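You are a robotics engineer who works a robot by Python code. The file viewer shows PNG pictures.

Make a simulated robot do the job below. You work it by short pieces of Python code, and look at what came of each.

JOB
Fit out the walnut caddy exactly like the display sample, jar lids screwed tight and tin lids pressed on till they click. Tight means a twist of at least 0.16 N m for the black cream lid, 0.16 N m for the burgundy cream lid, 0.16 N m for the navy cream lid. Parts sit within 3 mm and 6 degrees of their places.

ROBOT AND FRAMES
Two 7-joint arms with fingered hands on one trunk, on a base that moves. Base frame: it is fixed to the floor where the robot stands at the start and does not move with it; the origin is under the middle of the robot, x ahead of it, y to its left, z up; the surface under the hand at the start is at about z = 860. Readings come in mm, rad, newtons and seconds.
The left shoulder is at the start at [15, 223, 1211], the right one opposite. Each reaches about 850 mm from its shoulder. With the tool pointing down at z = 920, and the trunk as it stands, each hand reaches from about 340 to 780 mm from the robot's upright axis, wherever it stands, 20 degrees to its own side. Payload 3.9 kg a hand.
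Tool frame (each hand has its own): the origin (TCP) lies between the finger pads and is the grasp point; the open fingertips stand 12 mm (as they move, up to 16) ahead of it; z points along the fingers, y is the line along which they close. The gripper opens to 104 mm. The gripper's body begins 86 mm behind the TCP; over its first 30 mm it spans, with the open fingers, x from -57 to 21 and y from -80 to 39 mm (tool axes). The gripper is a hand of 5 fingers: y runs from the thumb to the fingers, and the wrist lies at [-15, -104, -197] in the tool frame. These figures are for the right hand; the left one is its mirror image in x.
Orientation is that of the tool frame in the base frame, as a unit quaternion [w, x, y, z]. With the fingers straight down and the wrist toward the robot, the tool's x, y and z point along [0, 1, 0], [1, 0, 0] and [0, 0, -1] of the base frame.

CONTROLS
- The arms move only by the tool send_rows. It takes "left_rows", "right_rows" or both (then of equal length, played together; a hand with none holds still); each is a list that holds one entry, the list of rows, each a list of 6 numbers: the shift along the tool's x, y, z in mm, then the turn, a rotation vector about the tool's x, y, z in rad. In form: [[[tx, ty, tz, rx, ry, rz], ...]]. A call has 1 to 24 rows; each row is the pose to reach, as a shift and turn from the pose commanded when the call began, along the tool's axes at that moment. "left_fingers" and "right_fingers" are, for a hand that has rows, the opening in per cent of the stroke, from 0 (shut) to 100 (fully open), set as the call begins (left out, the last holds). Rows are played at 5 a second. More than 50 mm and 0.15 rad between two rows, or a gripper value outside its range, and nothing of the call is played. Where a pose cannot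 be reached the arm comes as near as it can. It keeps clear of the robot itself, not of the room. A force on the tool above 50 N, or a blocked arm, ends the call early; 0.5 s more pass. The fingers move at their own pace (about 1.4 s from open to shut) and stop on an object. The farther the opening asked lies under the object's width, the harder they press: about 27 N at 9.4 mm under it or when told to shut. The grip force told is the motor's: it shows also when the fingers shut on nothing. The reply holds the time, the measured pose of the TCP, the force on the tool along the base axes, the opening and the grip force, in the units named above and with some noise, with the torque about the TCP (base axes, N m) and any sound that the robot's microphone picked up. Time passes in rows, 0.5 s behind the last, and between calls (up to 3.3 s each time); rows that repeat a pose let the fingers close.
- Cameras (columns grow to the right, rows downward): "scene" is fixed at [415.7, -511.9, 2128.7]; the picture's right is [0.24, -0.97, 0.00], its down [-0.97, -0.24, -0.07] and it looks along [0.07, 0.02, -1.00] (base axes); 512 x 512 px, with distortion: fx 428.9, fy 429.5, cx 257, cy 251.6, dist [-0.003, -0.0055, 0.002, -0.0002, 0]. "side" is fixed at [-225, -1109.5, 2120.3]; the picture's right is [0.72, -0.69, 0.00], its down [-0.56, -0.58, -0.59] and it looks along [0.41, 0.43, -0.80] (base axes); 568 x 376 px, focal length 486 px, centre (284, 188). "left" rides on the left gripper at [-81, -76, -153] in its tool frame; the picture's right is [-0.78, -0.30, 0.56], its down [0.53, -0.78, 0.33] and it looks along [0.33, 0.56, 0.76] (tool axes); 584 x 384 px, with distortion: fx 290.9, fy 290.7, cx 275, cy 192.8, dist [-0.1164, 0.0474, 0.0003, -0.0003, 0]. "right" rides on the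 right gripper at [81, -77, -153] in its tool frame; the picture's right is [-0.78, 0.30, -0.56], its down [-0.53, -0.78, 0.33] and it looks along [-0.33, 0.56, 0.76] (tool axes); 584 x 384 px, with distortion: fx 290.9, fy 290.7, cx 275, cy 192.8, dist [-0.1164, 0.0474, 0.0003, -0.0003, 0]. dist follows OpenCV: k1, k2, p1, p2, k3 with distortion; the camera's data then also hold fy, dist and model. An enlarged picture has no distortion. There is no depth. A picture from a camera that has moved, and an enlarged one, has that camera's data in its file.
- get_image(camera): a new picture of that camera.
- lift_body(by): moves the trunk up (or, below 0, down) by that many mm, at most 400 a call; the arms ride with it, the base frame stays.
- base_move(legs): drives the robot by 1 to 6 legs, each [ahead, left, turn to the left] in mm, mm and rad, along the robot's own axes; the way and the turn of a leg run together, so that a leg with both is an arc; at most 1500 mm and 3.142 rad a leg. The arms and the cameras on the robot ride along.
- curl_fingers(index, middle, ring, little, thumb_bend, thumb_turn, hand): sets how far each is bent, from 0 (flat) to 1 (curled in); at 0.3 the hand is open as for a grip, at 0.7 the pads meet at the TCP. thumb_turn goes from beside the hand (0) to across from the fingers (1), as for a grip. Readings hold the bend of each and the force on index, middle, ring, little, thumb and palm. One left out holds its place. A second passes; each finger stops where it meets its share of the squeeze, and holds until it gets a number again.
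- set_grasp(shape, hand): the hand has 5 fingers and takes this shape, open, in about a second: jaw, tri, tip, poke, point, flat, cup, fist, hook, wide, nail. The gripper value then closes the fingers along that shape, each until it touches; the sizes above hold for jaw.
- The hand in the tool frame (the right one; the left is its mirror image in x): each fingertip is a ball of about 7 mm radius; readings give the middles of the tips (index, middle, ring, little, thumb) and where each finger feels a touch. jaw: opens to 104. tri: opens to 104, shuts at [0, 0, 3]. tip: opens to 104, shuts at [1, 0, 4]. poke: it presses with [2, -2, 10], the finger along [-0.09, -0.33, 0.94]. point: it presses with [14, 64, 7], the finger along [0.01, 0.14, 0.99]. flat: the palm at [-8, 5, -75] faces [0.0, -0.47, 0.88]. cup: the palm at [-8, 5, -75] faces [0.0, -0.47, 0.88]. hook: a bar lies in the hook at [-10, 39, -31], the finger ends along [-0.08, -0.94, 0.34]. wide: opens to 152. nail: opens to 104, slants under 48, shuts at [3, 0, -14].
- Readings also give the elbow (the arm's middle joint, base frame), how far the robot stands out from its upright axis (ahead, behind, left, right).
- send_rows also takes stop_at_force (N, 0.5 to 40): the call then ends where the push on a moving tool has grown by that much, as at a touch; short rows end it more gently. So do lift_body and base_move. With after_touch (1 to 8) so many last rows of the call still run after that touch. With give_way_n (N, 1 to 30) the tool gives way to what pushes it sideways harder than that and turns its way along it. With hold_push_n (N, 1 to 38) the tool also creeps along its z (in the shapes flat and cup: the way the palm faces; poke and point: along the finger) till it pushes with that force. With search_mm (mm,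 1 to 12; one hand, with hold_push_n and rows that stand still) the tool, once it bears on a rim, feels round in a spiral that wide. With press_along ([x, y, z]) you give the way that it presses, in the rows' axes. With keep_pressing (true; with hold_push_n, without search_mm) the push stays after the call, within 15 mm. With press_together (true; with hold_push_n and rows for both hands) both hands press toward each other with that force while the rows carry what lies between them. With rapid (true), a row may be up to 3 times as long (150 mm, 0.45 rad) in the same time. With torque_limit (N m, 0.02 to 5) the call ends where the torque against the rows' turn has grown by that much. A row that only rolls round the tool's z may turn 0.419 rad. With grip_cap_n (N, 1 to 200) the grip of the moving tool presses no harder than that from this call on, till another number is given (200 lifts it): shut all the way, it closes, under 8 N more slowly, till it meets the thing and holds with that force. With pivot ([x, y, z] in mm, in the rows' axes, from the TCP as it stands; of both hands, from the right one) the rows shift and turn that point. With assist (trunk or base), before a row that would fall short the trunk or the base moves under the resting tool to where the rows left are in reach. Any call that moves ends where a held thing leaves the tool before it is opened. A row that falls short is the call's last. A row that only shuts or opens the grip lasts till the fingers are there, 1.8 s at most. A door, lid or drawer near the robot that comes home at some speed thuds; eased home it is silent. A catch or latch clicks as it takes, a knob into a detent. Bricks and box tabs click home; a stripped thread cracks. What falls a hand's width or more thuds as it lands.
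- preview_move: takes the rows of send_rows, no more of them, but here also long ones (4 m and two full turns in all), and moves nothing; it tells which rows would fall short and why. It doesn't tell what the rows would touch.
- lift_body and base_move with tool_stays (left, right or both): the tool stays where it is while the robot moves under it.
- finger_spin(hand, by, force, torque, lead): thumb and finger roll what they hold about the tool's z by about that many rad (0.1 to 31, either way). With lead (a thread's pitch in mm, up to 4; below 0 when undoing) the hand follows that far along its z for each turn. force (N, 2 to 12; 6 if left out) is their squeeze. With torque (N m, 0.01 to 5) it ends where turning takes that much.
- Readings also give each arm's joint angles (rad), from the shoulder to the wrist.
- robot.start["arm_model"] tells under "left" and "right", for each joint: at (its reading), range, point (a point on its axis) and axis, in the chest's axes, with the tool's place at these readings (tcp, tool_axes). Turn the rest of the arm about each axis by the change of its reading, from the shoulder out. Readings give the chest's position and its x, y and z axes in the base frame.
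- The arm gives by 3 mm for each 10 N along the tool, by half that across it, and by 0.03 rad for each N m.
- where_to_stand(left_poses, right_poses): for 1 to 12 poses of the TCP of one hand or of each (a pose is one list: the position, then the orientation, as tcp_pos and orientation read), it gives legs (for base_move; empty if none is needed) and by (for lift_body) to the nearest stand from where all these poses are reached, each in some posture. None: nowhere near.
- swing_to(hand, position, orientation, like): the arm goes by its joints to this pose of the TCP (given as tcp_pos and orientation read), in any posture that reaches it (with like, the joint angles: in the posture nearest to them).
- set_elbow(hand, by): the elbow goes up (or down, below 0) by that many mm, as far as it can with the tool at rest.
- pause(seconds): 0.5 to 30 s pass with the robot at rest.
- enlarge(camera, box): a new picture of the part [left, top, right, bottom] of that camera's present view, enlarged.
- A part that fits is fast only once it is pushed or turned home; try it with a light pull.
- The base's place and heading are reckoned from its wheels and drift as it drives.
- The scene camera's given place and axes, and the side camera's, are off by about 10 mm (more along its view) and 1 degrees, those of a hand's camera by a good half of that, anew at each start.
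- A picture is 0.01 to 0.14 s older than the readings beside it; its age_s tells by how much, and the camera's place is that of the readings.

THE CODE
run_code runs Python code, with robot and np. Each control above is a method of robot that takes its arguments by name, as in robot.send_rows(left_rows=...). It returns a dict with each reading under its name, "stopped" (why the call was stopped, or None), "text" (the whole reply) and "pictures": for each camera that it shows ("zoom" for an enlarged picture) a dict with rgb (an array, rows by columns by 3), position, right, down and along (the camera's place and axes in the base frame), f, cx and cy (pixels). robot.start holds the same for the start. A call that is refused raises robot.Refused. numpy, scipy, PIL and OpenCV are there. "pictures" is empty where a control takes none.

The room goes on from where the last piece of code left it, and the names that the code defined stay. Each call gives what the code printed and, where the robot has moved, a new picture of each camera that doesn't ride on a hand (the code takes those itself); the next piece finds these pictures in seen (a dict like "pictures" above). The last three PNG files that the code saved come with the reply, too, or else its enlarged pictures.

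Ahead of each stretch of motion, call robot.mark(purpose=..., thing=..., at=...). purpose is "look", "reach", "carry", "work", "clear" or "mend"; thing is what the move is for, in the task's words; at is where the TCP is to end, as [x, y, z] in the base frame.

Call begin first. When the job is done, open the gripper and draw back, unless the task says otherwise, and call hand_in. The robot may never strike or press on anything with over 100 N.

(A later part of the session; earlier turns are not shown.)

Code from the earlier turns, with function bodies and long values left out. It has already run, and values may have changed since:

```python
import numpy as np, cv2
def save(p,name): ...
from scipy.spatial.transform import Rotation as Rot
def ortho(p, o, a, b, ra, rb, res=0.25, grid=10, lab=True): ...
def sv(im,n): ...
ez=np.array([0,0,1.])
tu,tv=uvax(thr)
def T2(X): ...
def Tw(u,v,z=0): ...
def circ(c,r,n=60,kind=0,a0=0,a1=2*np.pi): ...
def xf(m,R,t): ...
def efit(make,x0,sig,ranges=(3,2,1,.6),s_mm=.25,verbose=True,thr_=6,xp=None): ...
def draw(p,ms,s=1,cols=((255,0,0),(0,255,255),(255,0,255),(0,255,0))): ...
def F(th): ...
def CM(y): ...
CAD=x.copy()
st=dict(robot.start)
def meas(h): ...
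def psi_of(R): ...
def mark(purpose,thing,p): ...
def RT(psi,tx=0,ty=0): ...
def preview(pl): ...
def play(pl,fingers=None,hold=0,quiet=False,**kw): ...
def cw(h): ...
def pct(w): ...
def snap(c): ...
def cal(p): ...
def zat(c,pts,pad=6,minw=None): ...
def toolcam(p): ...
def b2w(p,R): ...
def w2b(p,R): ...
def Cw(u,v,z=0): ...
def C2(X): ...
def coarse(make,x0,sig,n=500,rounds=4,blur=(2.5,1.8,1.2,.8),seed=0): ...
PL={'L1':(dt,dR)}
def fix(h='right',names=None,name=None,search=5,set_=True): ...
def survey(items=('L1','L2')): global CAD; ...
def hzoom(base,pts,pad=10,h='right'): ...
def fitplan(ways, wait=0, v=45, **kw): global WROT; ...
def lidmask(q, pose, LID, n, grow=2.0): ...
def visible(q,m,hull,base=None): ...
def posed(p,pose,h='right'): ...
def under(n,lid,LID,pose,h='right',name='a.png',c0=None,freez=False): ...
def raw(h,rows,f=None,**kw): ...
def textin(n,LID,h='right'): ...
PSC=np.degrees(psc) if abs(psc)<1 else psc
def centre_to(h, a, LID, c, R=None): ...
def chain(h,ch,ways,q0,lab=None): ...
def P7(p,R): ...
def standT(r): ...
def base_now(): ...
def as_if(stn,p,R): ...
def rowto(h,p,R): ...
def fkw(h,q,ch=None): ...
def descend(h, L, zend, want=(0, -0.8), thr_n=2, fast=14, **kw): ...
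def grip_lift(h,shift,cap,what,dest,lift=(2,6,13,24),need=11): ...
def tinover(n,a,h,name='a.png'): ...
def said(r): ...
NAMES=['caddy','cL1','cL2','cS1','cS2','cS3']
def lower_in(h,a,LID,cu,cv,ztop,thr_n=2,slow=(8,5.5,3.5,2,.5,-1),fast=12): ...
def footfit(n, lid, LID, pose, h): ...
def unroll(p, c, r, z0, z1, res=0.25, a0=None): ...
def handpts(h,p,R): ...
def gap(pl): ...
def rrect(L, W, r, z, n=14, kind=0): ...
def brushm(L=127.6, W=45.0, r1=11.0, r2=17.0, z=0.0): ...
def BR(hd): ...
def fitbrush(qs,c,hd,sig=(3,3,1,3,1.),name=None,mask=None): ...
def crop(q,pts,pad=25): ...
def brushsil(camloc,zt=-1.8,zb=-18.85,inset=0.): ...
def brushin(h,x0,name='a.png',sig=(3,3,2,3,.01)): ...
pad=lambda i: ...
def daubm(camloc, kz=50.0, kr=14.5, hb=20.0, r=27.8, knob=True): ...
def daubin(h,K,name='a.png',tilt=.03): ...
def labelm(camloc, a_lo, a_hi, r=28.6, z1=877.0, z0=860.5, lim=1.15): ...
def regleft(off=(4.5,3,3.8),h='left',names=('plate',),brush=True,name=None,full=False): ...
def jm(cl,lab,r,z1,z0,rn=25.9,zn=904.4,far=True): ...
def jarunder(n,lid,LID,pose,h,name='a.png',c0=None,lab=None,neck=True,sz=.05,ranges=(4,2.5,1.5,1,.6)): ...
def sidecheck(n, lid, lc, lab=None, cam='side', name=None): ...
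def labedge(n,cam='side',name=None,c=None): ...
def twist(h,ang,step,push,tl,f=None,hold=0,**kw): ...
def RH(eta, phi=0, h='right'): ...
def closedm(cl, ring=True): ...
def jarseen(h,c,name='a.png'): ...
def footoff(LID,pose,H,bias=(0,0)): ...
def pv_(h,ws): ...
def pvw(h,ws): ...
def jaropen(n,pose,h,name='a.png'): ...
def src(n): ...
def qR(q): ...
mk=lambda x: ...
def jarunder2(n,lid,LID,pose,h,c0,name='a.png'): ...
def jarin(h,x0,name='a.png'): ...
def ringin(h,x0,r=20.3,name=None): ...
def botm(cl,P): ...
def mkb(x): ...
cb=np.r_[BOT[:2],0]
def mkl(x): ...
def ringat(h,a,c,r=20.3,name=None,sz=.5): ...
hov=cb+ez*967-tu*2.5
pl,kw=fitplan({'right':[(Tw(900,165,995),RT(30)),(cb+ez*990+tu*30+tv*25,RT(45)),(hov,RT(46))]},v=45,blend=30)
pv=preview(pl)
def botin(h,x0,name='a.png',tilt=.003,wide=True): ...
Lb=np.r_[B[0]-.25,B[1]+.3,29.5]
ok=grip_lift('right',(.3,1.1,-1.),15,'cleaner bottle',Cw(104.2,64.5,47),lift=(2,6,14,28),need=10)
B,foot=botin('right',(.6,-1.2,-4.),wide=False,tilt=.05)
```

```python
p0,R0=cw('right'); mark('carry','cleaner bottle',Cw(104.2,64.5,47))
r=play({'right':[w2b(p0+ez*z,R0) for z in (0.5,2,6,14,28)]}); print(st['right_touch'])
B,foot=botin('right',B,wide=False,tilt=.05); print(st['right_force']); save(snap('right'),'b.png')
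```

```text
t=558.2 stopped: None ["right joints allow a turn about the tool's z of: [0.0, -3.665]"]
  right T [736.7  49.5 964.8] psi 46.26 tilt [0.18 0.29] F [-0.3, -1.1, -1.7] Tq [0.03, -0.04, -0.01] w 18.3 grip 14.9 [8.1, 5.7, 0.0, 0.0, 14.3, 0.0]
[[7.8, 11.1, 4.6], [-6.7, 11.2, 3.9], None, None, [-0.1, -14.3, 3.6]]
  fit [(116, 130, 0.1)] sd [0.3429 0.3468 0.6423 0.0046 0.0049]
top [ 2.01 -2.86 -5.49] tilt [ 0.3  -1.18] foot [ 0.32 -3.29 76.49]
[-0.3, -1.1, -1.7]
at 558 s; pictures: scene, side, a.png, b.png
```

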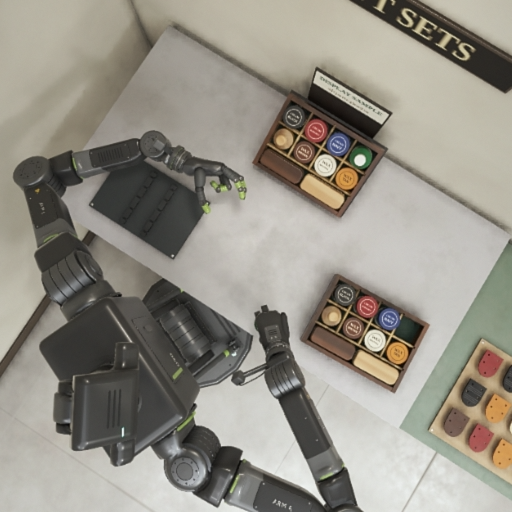

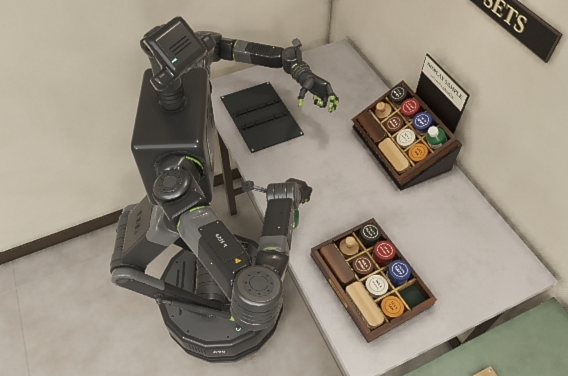

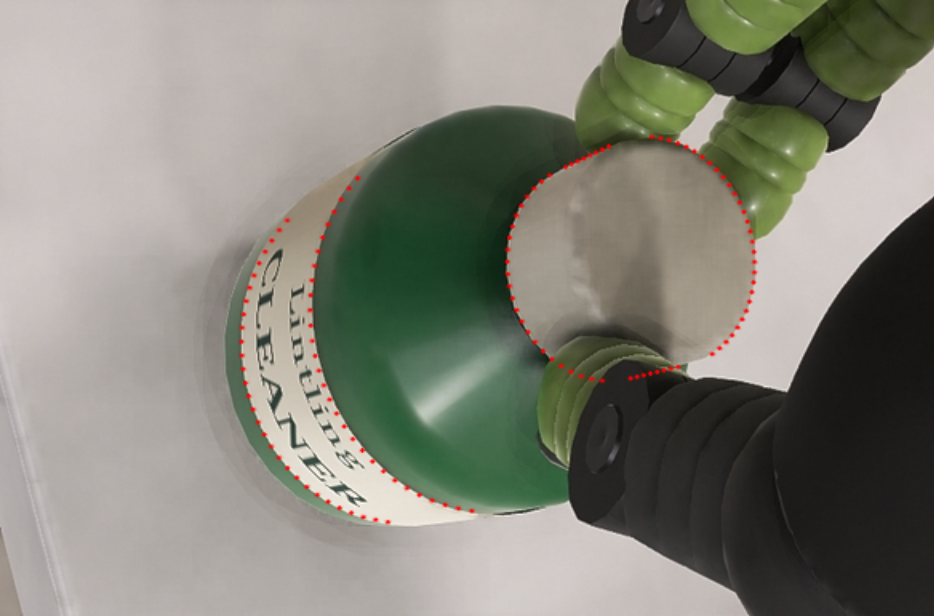

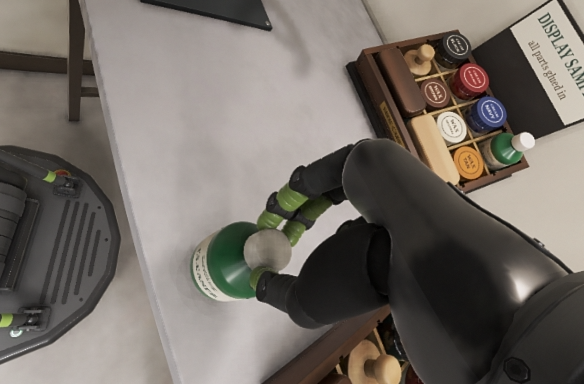

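```python
Rp=RT(psi_of(cw('right')[1])+4.); offm=Tw(6,-1.5,0)-Tw(0,0,0)
tgt=Cw(104.2,64.5,29)-Rp@foot-offm
pl,kw=fitplan({'right':[(Tw(760,75,1030),RT(46.5)),(tgt+ez*25-tu*25-tv*12,Rp),(tgt,Rp)]},v=36,blend=30); print(len(pl['right']),kw)
for b_ in pl['right']: print(C2(b2w(*b_)[0]-ez*76.5).round(0),round(psi_of(b2w(*b_)[1])))
pv=preview(pl)
if 'every row' in pv['text']:
    r=play(pl,**kw); print(st['right_touch'])
    a=fix('right',NAMES,'b.png',search=7,set_=False)
    B,foot=botin('right',B,wide=False,tilt=.05)
    print('top',C2(a[0]+a[1]@B[:3]).round(2),'foot',C2(a[0]+a[1]@foot).round(2))
```

```text
15 {}
[-263. -108.   -4.] 46
[-254.  -99.   19.] 46
[-236.  -86.   46.] 47
[-206.  -71.   53.] 47
[-174.  -56.   53.] 47
[-142.  -41.   53.] 48
[-110.  -26.   53.] 48
[-78. -11.  53.] 48
[-45.   4.  54.] 49
[-13.  19.  54.] 49
[19. 34. 54.] 49
[51. 49. 54.] 50
[77. 61. 45.] 50
[91. 67. 34.] 50
[96. 69. 29.] 50
preview 15 rows: every row is in reach
right fingertips at the last pose, as now bent (base frame): [[419.0, -937.0, 1007.0], [428.0, -953.0, 1007.0], [419.0, -978.0, 1076.0], [424.0, -988.0, 1081.0], [394.0, -963.0, 1008.0]]
t=562.4 stopped: None ["right joints allow a turn about the tool's z of: [3.316, -0.175]"]
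  right T [1087.6  248.  1005.1] psi 49.96 tilt [0.16 0.04] F [0.3, -0.5, -0.5] Tq [-0.01, -0.02, 0.01] w 17.3 grip 14.3 [8.9, 6.1, 0.0, 0.0, 13.8, 0.0]
[[7.7, 12.1, 4.7], [-6.3, 10.5, 4.5], None, None, [0.5, -13.6, 3.0]]
  fit [(1198, 1622, 0.09)] sd [0.2779 0.2639 0.1447 0.0008 0.001  0.0005]
  cam shift T [ 6.43 -3.32  0.33] rot deg T [ 0.13 -0.37 -0.53]
actual T [1093.3   246.28 1006.66] psi 49.41 tilt(u,v) [0.27 0.38]
cmd    T [1087.14  249.88 1006.2 ] psi 50.00 tilt(u,v) [0. 0.]
  fit [(111, 130, 0.11)] sd [0.3459 0.3598 0.662  0.0047 0.0047]
top [ 2.13 -2.61 -5.02] tilt [ 0.61 -1.22] foot [ 0.38 -3.49 76.96]
top [102.44  61.51 110.95] foot [104.7   62.69  28.99]
at 562 s; pictures: scene, side, b.png, a.png
```

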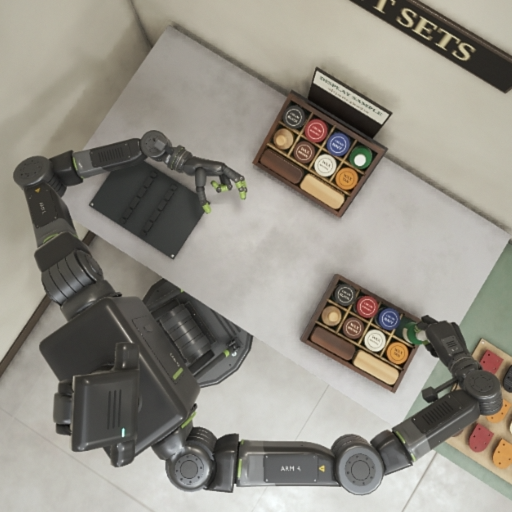

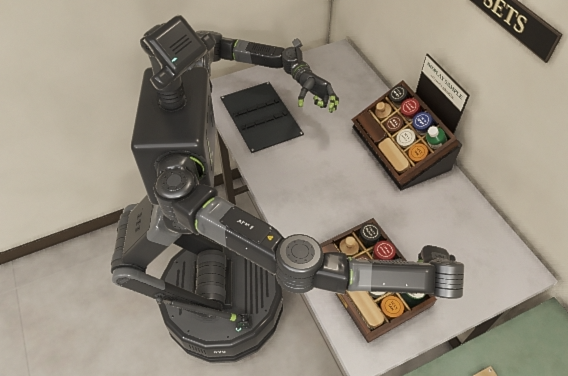

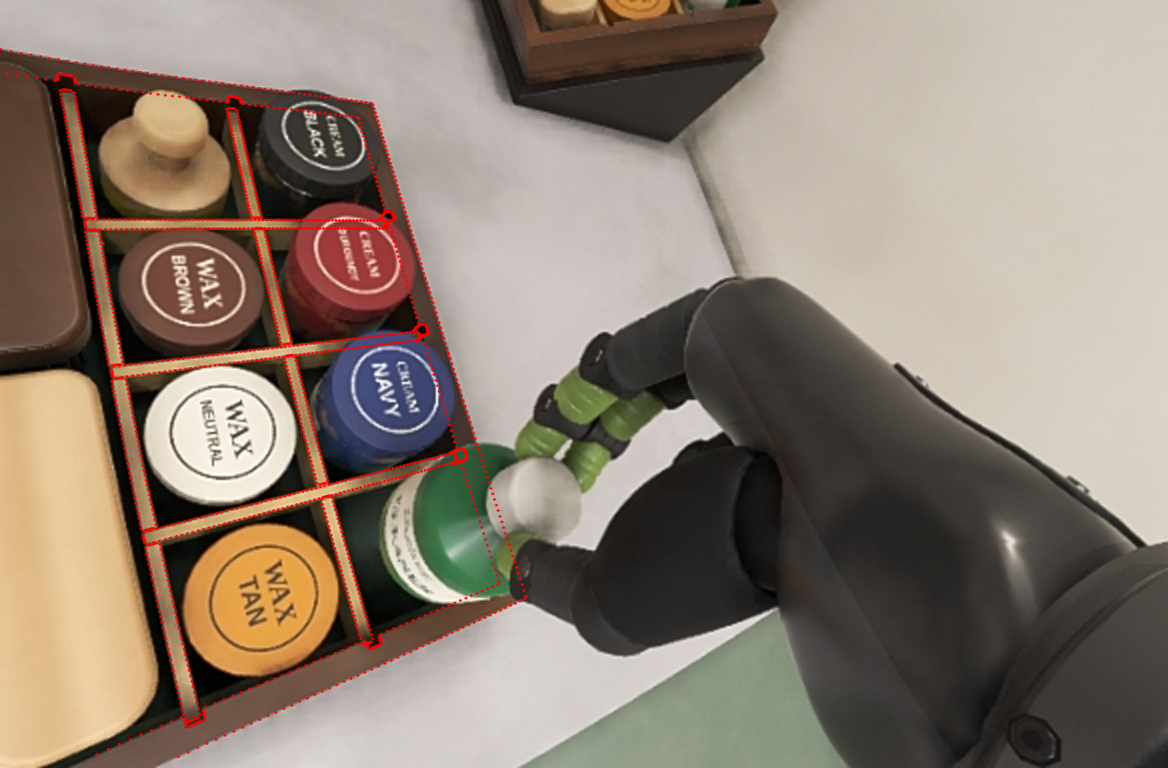

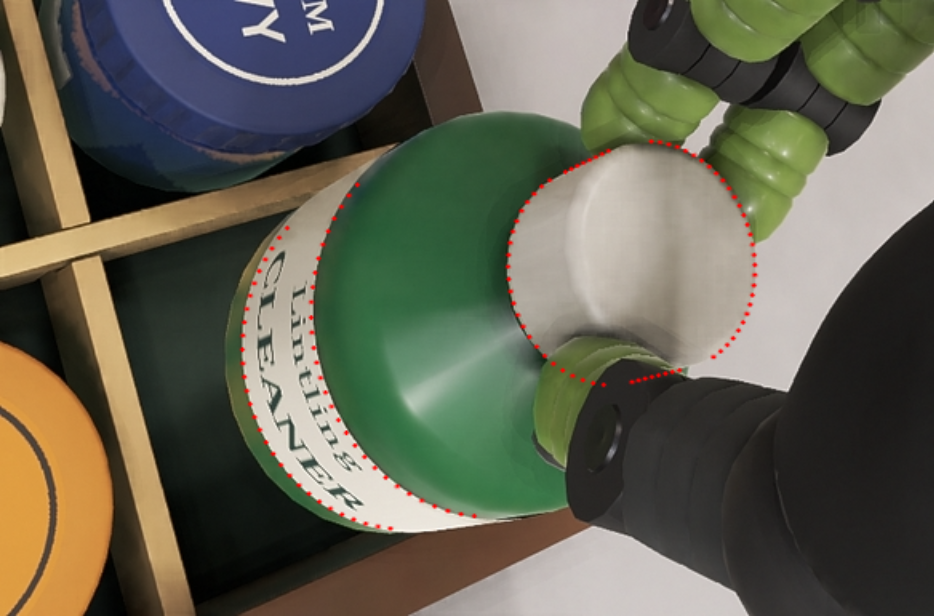

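```python
fw=a[0]+a[1]@foot; tw_=a[0]+a[1]@B[:3]; ax=(tw_-fw)/np.linalg.norm(tw_-fw); rv=.75*np.cross(ax,ez)
p0,R0=cw('right'); f0=p0+R0@foot; d=Cw(104.2,64.5,0)-fw; d[2]=0; D_=C2(fw)[2]+23
rows=[]
for s,f_ in ((.7,.12),(1,.32),(1,.52),(1,.7),(1,.86),(1,1)):
    R1=Rot.from_rotvec(rv*s).as_matrix()@R0; rows.append(w2b(f0+d*s-ez*D_*f_-R1@foot,R1))
pv=preview({'right':rows})
if 'every row' in pv['text']:
    r=play({'right':rows},stop_at_force=3)
    a=fix('right',NAMES,'b.png',search=7,set_=False)
    B,foot=botin('right',B,wide=False,tilt=.01)
    print('top',C2(a[0]+a[1]@B[:3]).round(2),'foot',C2(a[0]+a[1]@foot).round(2))
```

```text
preview 6 rows: every row is in reach
right fingertips at the last pose, as now bent (base frame): [[422.0, -939.0, 954.0], [430.0, -954.0, 955.0], [422.0, -981.0, 1023.0], [427.0, -992.0, 1028.0], [396.0, -964.0, 956.0]]
t=565.0 stopped: None ["right joints allow a turn about the tool's z of: [3.316, 0.0]"]
  right T [1087.5  252.3  954.2] psi 49.75 tilt [0.01 1.18] F [0.1, 0.2, -1.2] Tq [0.01, 0.0, 0.01] w 17.6 grip 14.4 [8.5, 6.7, 0.0, 0.0, 13.5, 0.0]
  fit [(1178, 1594, 0.1)] sd [0.2527 0.2074 0.1121 0.0008 0.0011 0.0004]
  cam shift T [ 6.52 -3.    1.01] rot deg T [ 0.06 -0.21 -0.56]
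actual T [1095.08  248.64  954.3 ] psi 49.33 tilt(u,v) [-0.83 -0.42]
cmd    T [1088.08  252.57  954.21] psi 50.00 tilt(u,v) [-1.15 -0.68]
  fit [(111, 130, 0.1)] sd [0.3194 0.3358 0.6377 0.0045 0.004 ]
top [ 1.59 -2.84 -5.22] tilt [ 0.69 -1.16] foot [-6.000e-02 -3.820e+00  7.676e+01]
top [104.99  64.06  58.82] foot [105.62  64.04 -23.18]
at 565 s; pictures: scene, side, b.png, a.png
```

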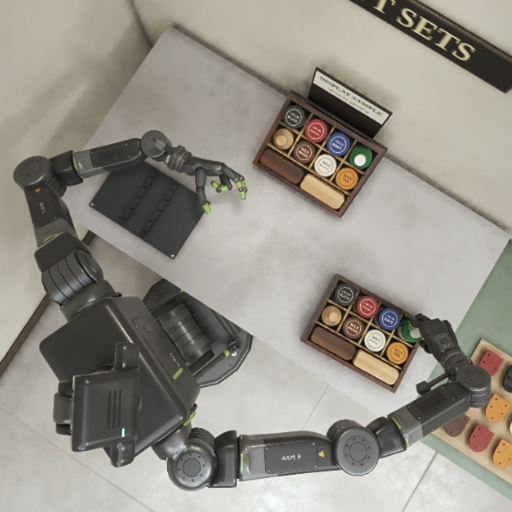

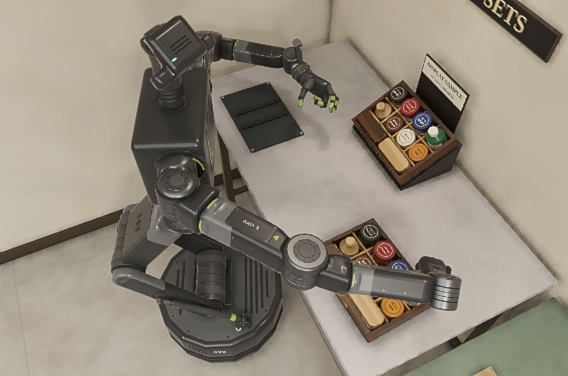

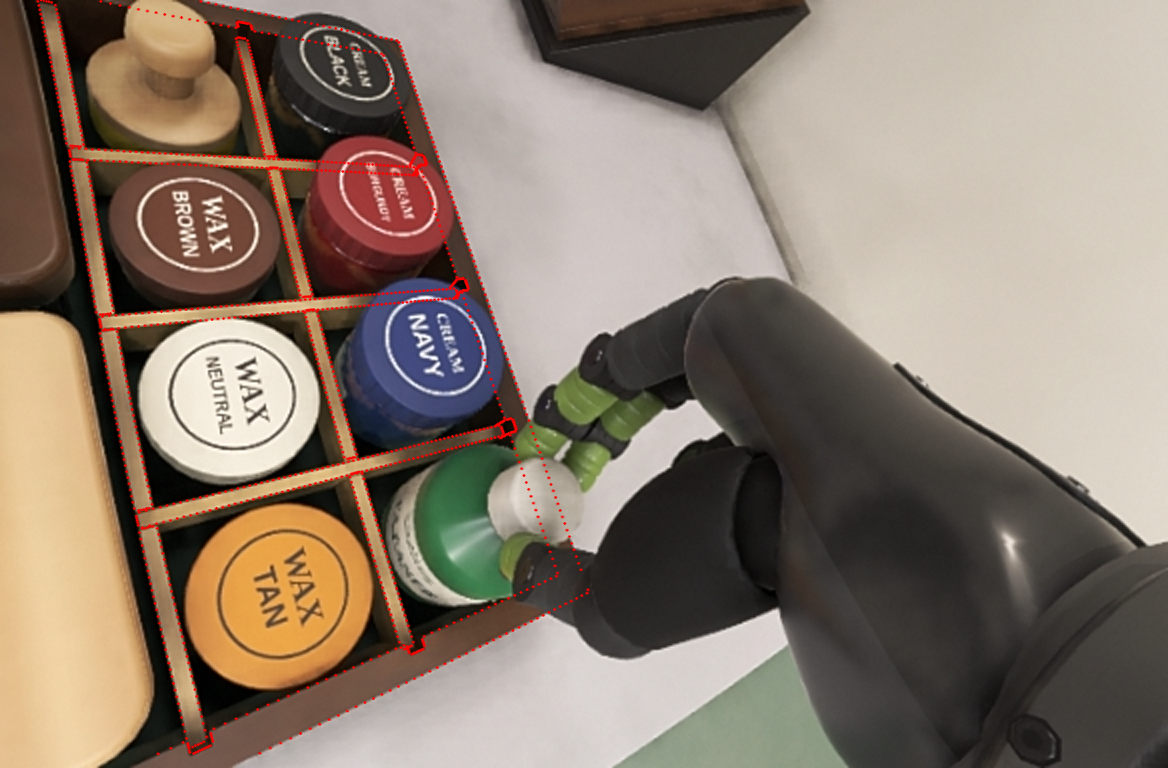

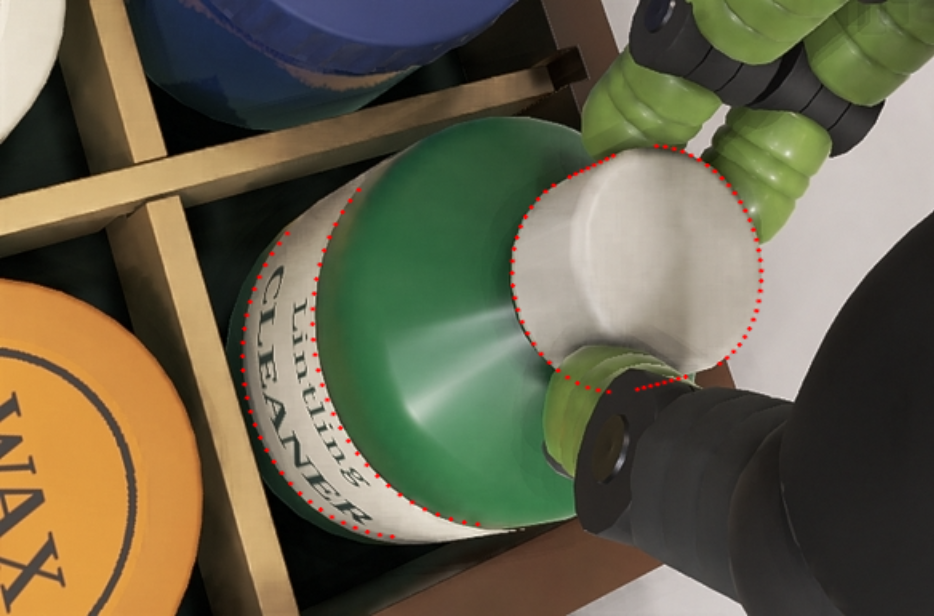

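```python
fw=a[0]+a[1]@(.7*foot+.3*B[:3]); d=Cw(104.2,64.5,0)-fw; d[2]=0
p0,R0=cw('right')
r=play({'right':[w2b(p0+d-ez*z,R0) for z in (1.5,3.5,5.5,7.5,9,10.5,12,13)]},stop_at_force=2.2)
a=fix('right',NAMES,None,search=7,set_=False)
B,foot=botin('right',B,wide=False,tilt=.01)
print('top',C2(a[0]+a[1]@B[:3]).round(2),'foot',C2(a[0]+a[1]@foot).round(2),st['right_force'],st['right_touch'])
q=posed(snap('right'),a,'right'); c=a[0]+a[1]@foot; z=hzoom(q,[c+ez*zz+e for zz in (0,45) for e in (tu*30,-tu*30,tv*30,-tv*30)],3,'right')
im=unroll(z,c,27.7,c[2],c[2]+42); im=np.roll(im,360,1); sv(cv2.resize(im,None,fx=1.8,fy=1.8),'b.png')
```

```text
t=566.5 stopped: stopped in row 5 (right hand): the force on the tool changed by as much as was asked; the commanded pose now lies on the row's line, as far along as the tool got ["right joints allow a turn about the tool's z of: [3.316, 0.0]", "stopped in row 5 (right hand): the force on the tool changed by as much as was asked; the commanded pose now lies on the row's line, as far along as the tool got"]
  right T [1087.2  252.1  947.7] psi 49.75 tilt [0.01 1.18] F [-0.1, 0.0, -1.5] Tq [-0.01, 0.02, -0.01] w 17.3 grip 14.9 [8.7, 6.4, 0.1, 0.0, 13.6, 0.1]
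  fit [(1161, 1578, 0.1)] sd [0.2512 0.2048 0.1112 0.0008 0.0011 0.0005]
  cam shift T [ 5.35 -2.4   0.24] rot deg T [ 0.09 -0.25 -0.42]
actual T [1093.42  249.79  949.2 ] psi 49.36 tilt(u,v) [-0.84 -0.43]
cmd    T [1087.19  252.11  947.7 ] psi 49.75 tilt(u,v) [-1.12 -0.37]
  fit [(112, 130, 0.11)] sd [0.3201 0.3258 0.6151 0.0042 0.0044]
top [ 1.59 -2.84 -4.88] tilt [ 0.49 -1.34] foot [-0.33 -3.54 77.1 ]
top [103.4   65.3   53.37] foot [104.    65.64 -28.63] [-0.1, 0.0, -1.5] [[7.6, 11.2, 4.3], [-6.2, 11.0, 4.7], None, None, [-0.5, -14.2, 3.0]]
at 566 s; pictures: scene, side, a.png, b.png
```

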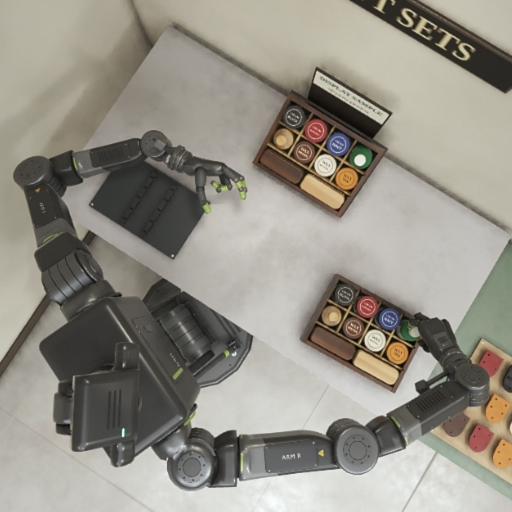

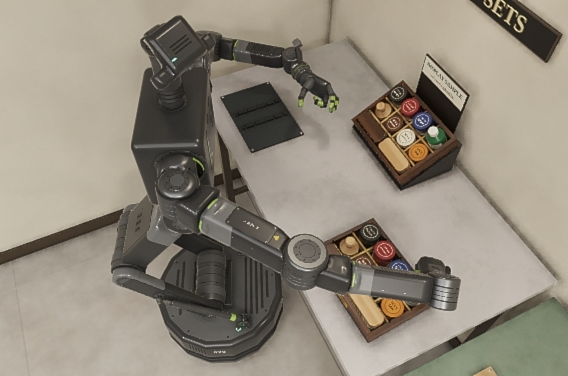

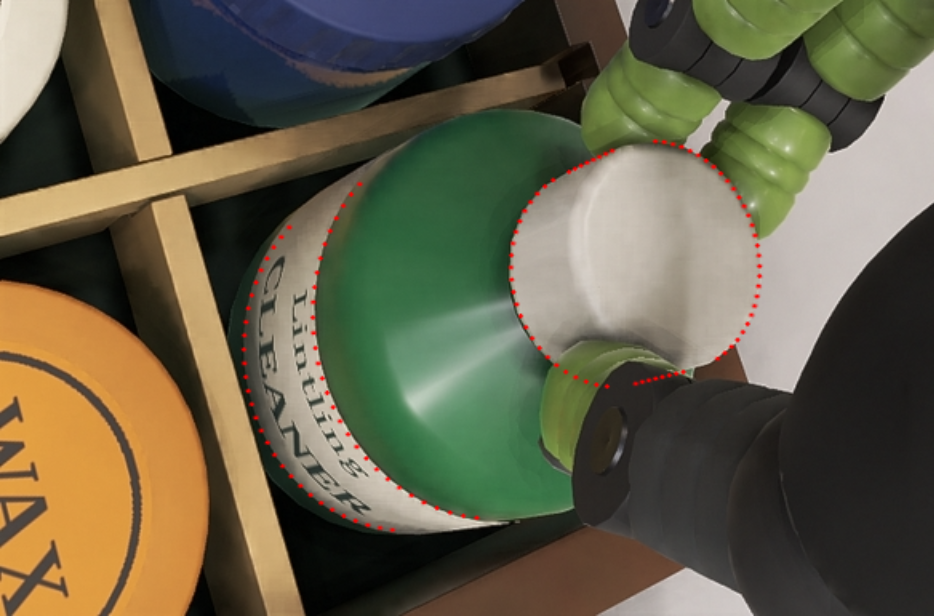

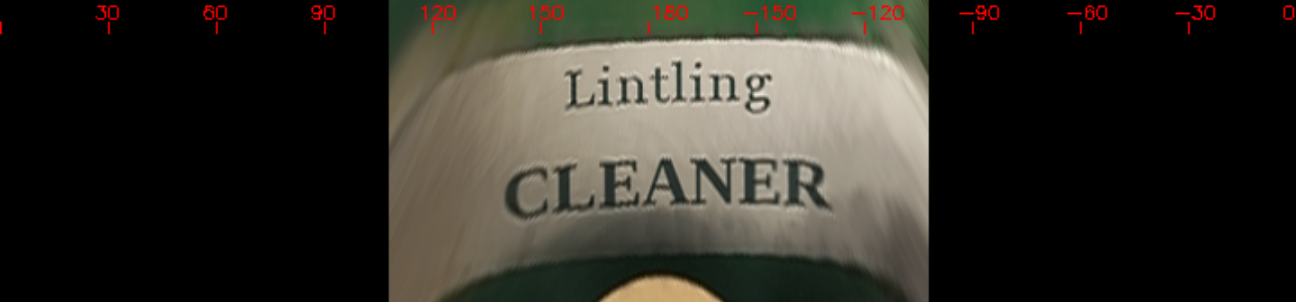

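```python
fw=a[0]+a[1]@(.7*foot+.3*B[:3]); d=.7*(Cw(104.2,64.5,0)-fw); d[2]=0
p0,R0=cw('right')
r=play({'right':[w2b(p0+d-ez*z,R0) for z in (1,2.2,3.4,4.4,5.4,6.4)]},stop_at_force=3.2)
a=fix('right',NAMES,None,search=7,set_=False)
B,foot=botin('right',B,wide=False,tilt=.01)
print('top',C2(a[0]+a[1]@B[:3]).round(2),'foot',C2(a[0]+a[1]@foot).round(2),st['right_force'],st['right_touch'])
```

```text
t=567.8 stopped: stopped in row 4 (right hand): the force on the tool changed by as much as was asked; the commanded pose now lies on the row's line, as far along as the tool got ["right joints allow a turn about the tool's z of: [3.316, 0.0]", "stopped in row 4 (right hand): the force on the tool changed by as much as was asked; the commanded pose now lies on the row's line, as far along as the tool got"]
  right T [1087.7  251.1  947.8] psi 49.75 tilt [0.01 1.18] F [-0.5, 0.4, 0.6] Tq [0.01, -0.04, 0.02] w 17.8 grip 14.8 [9.3, 6.1, 0.0, 0.0, 14.5, 0.1]
  fit [(1151, 1569, 0.11)] sd [0.2498 0.2092 0.1143 0.0008 0.0011 0.0005]
  cam shift T [ 5.84 -3.45  0.46] rot deg T [ 0.03 -0.25 -0.46]
actual T [1094.05  248.9   948.56] psi 49.38 tilt(u,v) [-0.85 -0.36]
cmd    T [1087.74  251.13  947.8 ] psi 49.75 tilt(u,v) [-1.12 -0.37]
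  fit [(112, 130, 0.12)] sd [0.3257 0.3302 0.6226 0.0043 0.0044]
top [ 1.91 -2.56 -4.79] tilt [ 0.23 -1.38] foot [-7.000e-02 -2.890e+00  7.718e+01]
top [103.56  64.33  52.65] foot [103.92  65.08 -29.34] [-0.5, 0.4, 0.6] [[8.4, 11.1, 4.8], [-4.6, 10.9, 5.3], None, None, [1.4, -13.8, 2.7]]
at 568 s; pictures: scene, side, a.png
```

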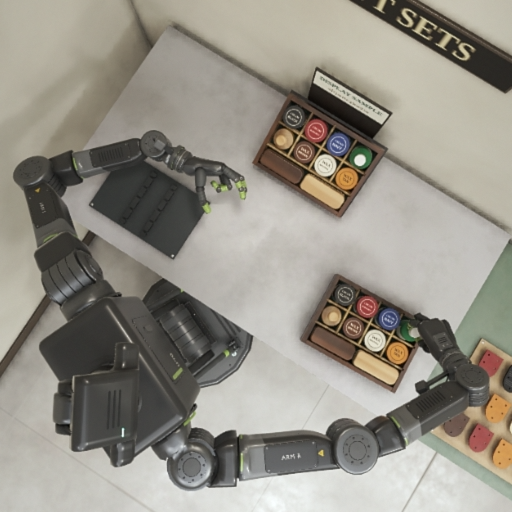

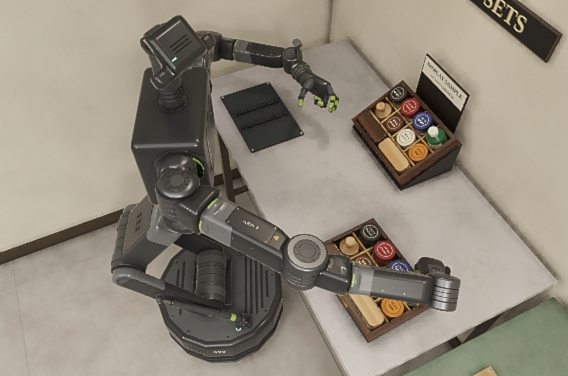

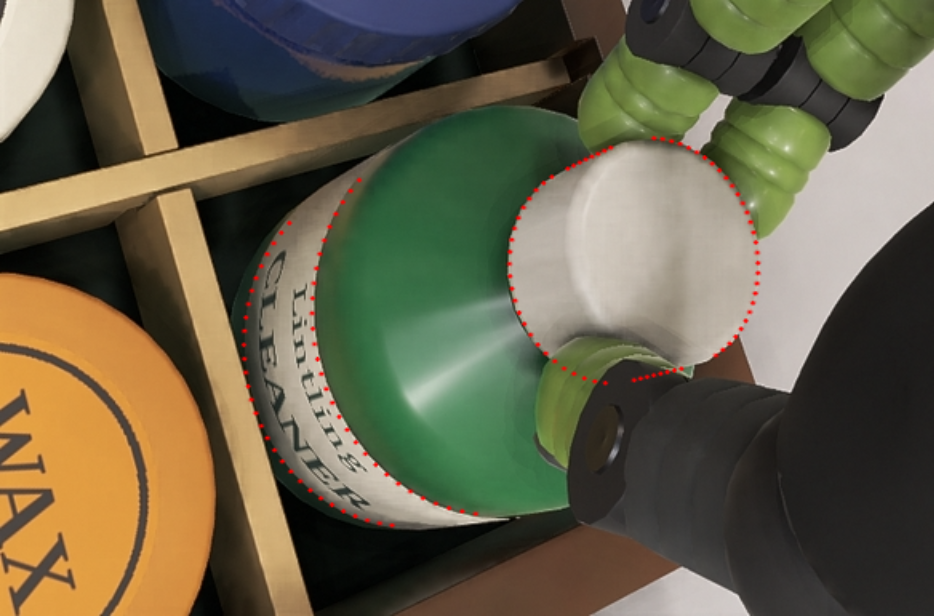

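```python
p0,R0=cw('right'); mark('clear','cleaner bottle',p0+ez*50)
r=play({'right':[w2b(p0+ez*z,R0) for z in (0,0,0,7,25,50)]},{'right':pct(46)})
a=fix('right',NAMES,'b.png',search=7,set_=False)
x0=a[1].T@(Cw(104.,64.7,51)-a[0]); rv=Rot.from_matrix(a[1].T@RT(psi_of(a[1]))).as_rotvec()
B2,f2=botin('right',np.r_[x0,rv[:2]],wide=False,tilt=.02)
print('top',C2(a[0]+a[1]@B2[:3]).round(2),'foot',C2(a[0]+a[1]@f2).round(2))
```

```text
t=570.6 stopped: None ["right joints allow a turn about the tool's z of: [3.316, 0.0]"]
  right T [1088.9  249.9  999.1] psi 49.75 tilt [0.01 1.18] F [0.6, -0.6, -0.2] Tq [0.02, -0.01, -0.01] w 45.3 grip 0.0 [0.0, 0.1, 0.0, 0.0, 0.0, 0.1]
  fit [(1275, 1620, 0.1)] sd [0.2713 0.2501 0.135  0.0008 0.001  0.0004]
  cam shift T [ 5.35 -2.96  0.47] rot deg T [ 0.19 -0.38 -0.61]
actual T [1093.78  248.07  999.38] psi 49.33 tilt(u,v) [-0.71 -0.35]
cmd    T [1087.74  251.13  997.8 ] psi 49.75 tilt(u,v) [-1.12 -0.37]
  fit [(126, 130, 0.08)] sd [0.3198 0.291  0.7413 0.004  0.0043]
top [ 0.22 -2.42 45.76] tilt [ 0.17 -1.18] foot [ -1.47  -2.67 127.74]
top [103.65  64.57  52.9 ] foot [103.96  65.17 -29.1 ]
at 571 s; pictures: scene, side, b.png, a.png
```

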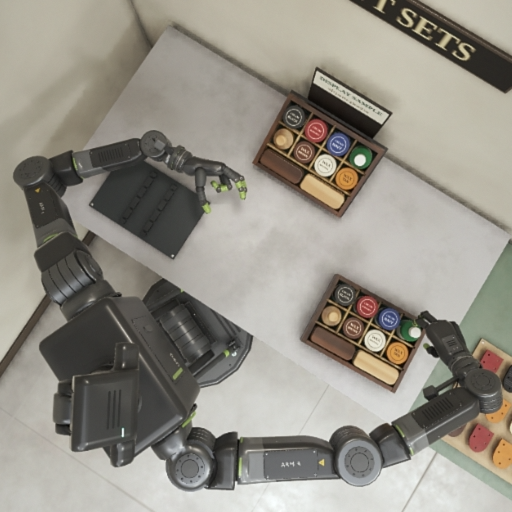

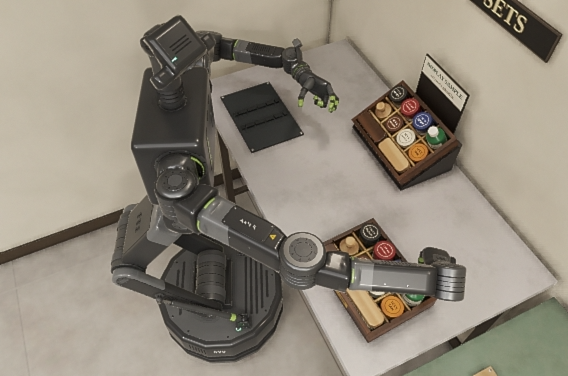

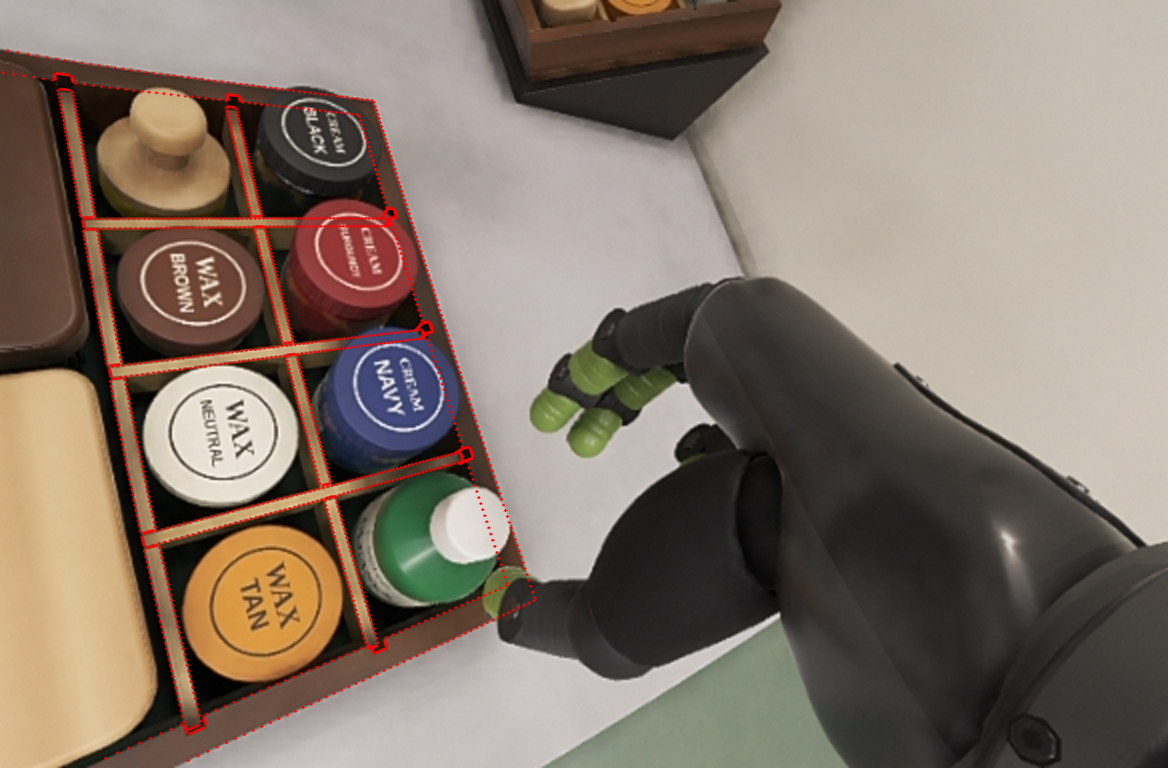

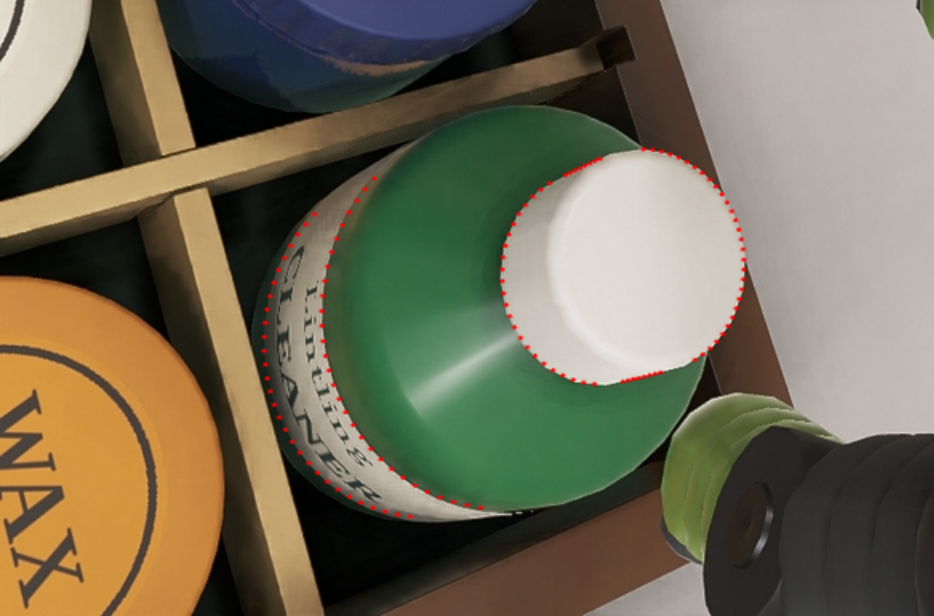

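```python
END=Tw(960,-30,1090); mark('clear','walnut caddy',END)
pl,kw=fitplan({'right':[(Tw(1060,195,1065),RT(42)),(END,RT(15))]},v=42,blend=40); pv=preview(pl)
if 'every row' in pv['text']:
    r=play(pl,{'right':100},**kw)
save(snap('right'),'a.png')
zs_=cal(zat('scene',[Cw(-150,-110),Cw(150,110),Cw(-150,110),Cw(150,-110)],2)); zd_=cal(zat('side',[Cw(-150,-110),Cw(150,110,50),Cw(-150,110),Cw(150,-110,-40)],2))
sv(np.hstack([cv2.resize(zs_['rgb'],(640,640)),cv2.resize(zd_['rgb'],(967,640))]),'b.png')
```

```text
preview 11 rows: every row is in reach
right fingertips at the last pose, as now bent (base frame): [[219.0, -737.0, 1093.0], [217.0, -755.0, 1092.0], [180.0, -769.0, 1152.0], [178.0, -779.0, 1158.0], [157.0, -742.0, 1094.0]]
t=574.0 stopped: None ["right joints allow a turn about the tool's z of: [0.698, -3.142]"]
  right T [ 961.1  -30.7 1091.2] psi 15.13 tilt [0.09 0.24] F [0.1, -0.3, -0.6] Tq [-0.01, 0.02, 0.01] w 97.8 grip 0.1 [0.0, 0.0, 0.0, 0.0, 0.1, 0.0]
at 574 s; pictures: scene, side, a.png, b.png
```

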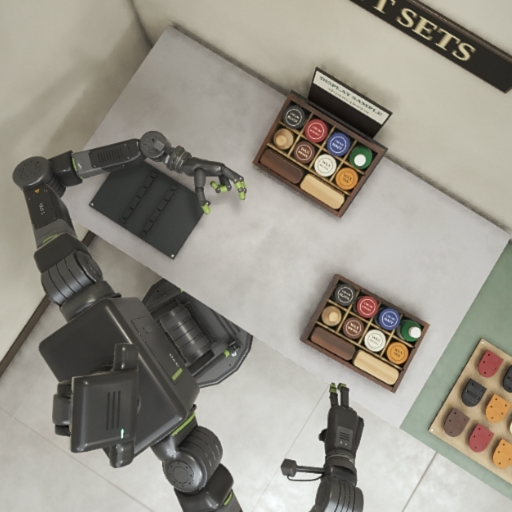

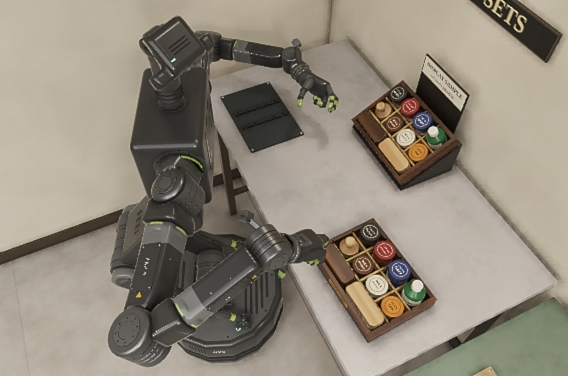

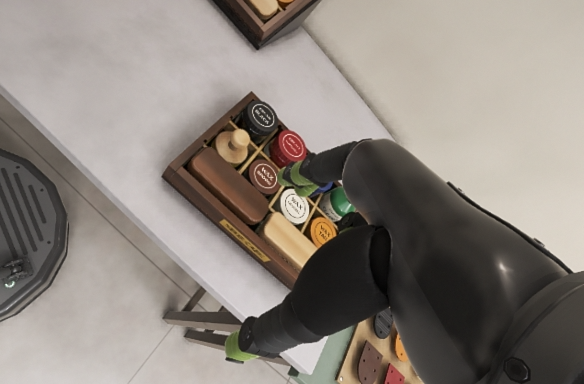

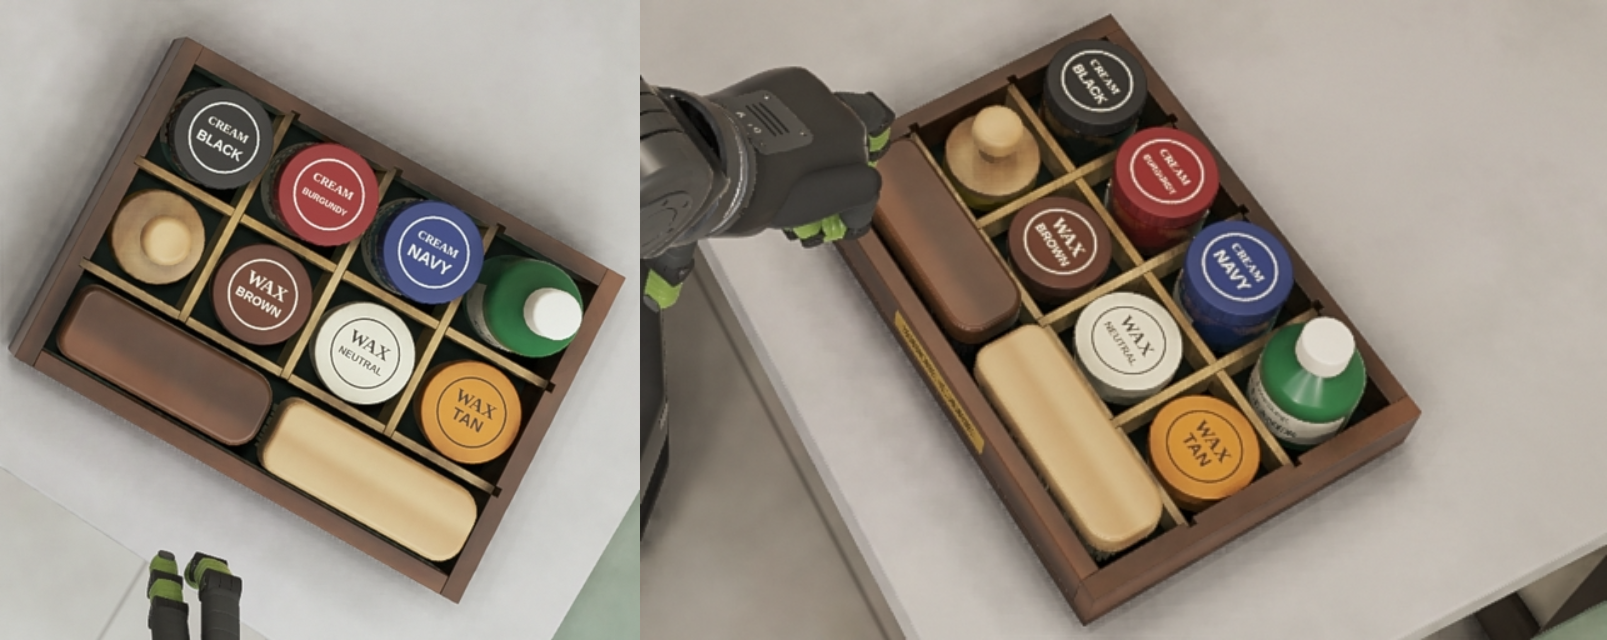

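```python
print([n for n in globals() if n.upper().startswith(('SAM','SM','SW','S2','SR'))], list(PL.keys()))
x,out,zs_,zd_=survey(())
Rc=F(x[3]); tc=x[:3]
smp=[Tw(455,405,905),Tw(770,405,905),Tw(455,612,1025),Tw(770,612,1025)]
ss=cal(zat('scene',smp,2)); sd_=cal(zat('side',smp,2))
m0=CM(CAD[4:])
for k in PL:
    print(k,np.round(T2(PL[k][0]),1))
```

```text
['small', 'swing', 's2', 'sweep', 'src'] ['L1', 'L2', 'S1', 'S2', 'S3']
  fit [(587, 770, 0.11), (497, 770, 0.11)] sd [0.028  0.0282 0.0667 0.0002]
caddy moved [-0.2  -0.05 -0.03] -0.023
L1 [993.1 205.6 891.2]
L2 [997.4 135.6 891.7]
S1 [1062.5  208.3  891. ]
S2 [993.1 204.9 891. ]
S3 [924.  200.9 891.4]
at 577 s; pictures: 1480_zoom.png, 1481_zoom.png, 1482_zoom.png
```

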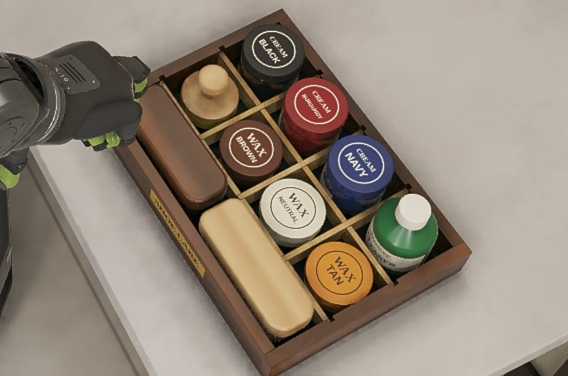

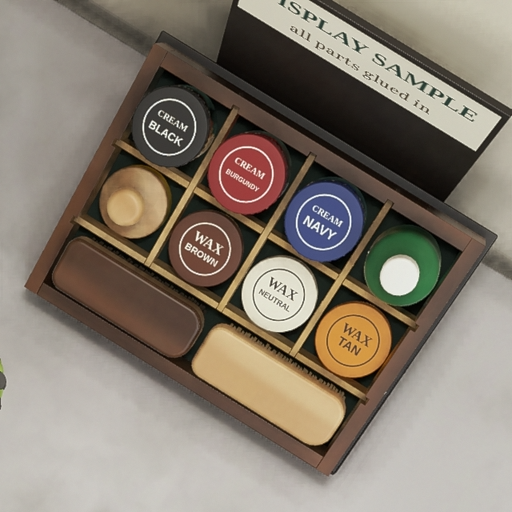

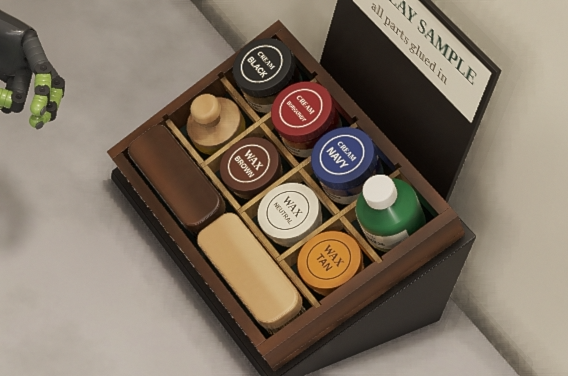

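```python
def SRm(x): return np.array([tu,tv,ez]).T@Rot.from_euler('zxy',[0,x[3],x[4]]).as_matrix()@Rot.from_rotvec([0,0,x[5]]).as_matrix()
print('F vs T', np.round(np.array([tu,tv,ez])@F(CAD[3]),3))
base=np.array([tu,tv,ez]).T.T@F(CAD[3]); base=Rot.from_rotvec([0,0,-np.radians(PSC)]).as_matrix()@base
mks=lambda x:[(q,xf(m0,SRm(x)@base,x[:3])) for q in (ss,sd_)]
y0=np.r_[Tw(614,509.5,963.5),np.radians(30),0,0]
y=coarse(mks,y0,[3,3,3,.015,.005,.005]); y=efit(mks,y,(3,3,3,.03,.02,.02),ranges=(2,1.5,1,.6)); print(T2(y[:3]).round(1),np.degrees(y[3:]).round(2))
RS_=SRm(y)@base; tS=y[:3]
def part(cams,R,t,c,r,kind,half=False):
    def mk(x):
        o=[]
        for q in cams:
            cl=R.T@(q['position']-t)-x; a0=np.arctan2(cl[1],cl[0])
            m=circ([0,0,0],r,60,kind,a0+1.75,a0+2*np.pi-1.75) if (half and np.hypot(*cl[:2])>.25*cl[2]) else circ([0,0,0],r,60,kind)
            o.append((q,xf(xf(m,np.eye(3),x),R,t)))
        return o
    x=efit(mk,np.array(c,float),(3,3,3),ranges=(3,2,1.2,.8,.6),verbose=False); return x,mk(x)
import collections
items=[('black',(-104.2,64.5,20.2),20.3,1,0),('burgundy',(-34.7,64.5,20.2),20.3,1,0),('navy',(34.7,64.5,20.2),20.3,1,0),('bottle cap',(104.2,64.5,50.3),14.1,0,1),
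       ('brown',(-34.7,-5,-7),20.3,1,0),('neutral',(34.7,-5,-7),20.3,1,0),('tan',(104.2,-5,-7),20.3,1,0)]
ov=collections.defaultdict(list)
for n,c,r_,k_,hf in items:
    xa,ma=part((zs_,zd_),Rc,tc,c,r_,k_,hf); xb,mb=part((ss,sd_),RS_,tS,c,r_,k_,hf)
    print('%-11s caddy'%n,xa.round(1),'sample',xb.round(1),'diff %.1f'%np.linalg.norm(xa-xb)); ov['a'].append(ma[0][1]); ov['b'].append(mb[0][1])
sv(np.hstack([cv2.resize(draw(zs_,[np.vstack(ov['a'])],1),(760,760)),cv2.resize(draw(ss,[np.vstack(ov['b']+[mks(y)[0][1]])],1),(760,760))]),'a.png')
oa=ortho(zs_,tc+Rc[:,2]*5,Rc[:,0],Rc[:,1],(-155,155),(-115,115),.4,grid=0); ob=ortho(ss,tS+RS_[:,2]*5,RS_[:,0],RS_[:,1],(-155,155),(-115,115),.4,grid=0)
sv(np.hstack([oa,ob]),'b.png')
```

```text
F vs T [[ 0.998 -0.058  0.   ]
 [ 0.058  0.998  0.   ]
 [ 0.     0.     1.   ]]
  fit [(704, 770, 0.16), (593, 770, 0.12)] sd [0.0475 0.0322 0.0739 0.0009 0.0005 0.0003]
[614.  507.7 965.2] [29.97 -0.12 -0.27]
black       caddy [-104.    64.4   20.1] sample [-104.7   64.3   19.8] diff 0.8
burgundy    caddy [-34.3  65.   20.2] sample [-35.   64.4  19.9] diff 1.0
navy        caddy [35.2 64.9 20.3] sample [34.6 64.3 20. ] diff 0.9
bottle cap  caddy [103.6  65.   51.4] sample [104.1  64.4  51.5] diff 0.8
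brown       caddy [-35.4  -4.5  -4.1] sample [-35.   -5.1  -4.3] diff 0.7
neutral     caddy [34.8 -4.4 -8.5] sample [34.3 -4.3 -8.1] diff 0.6
tan         caddy [104.2  -6.1  -4. ] sample [103.7  -4.5  -8.6] diff 4.9
at 577 s; pictures: a.png, b.png
```

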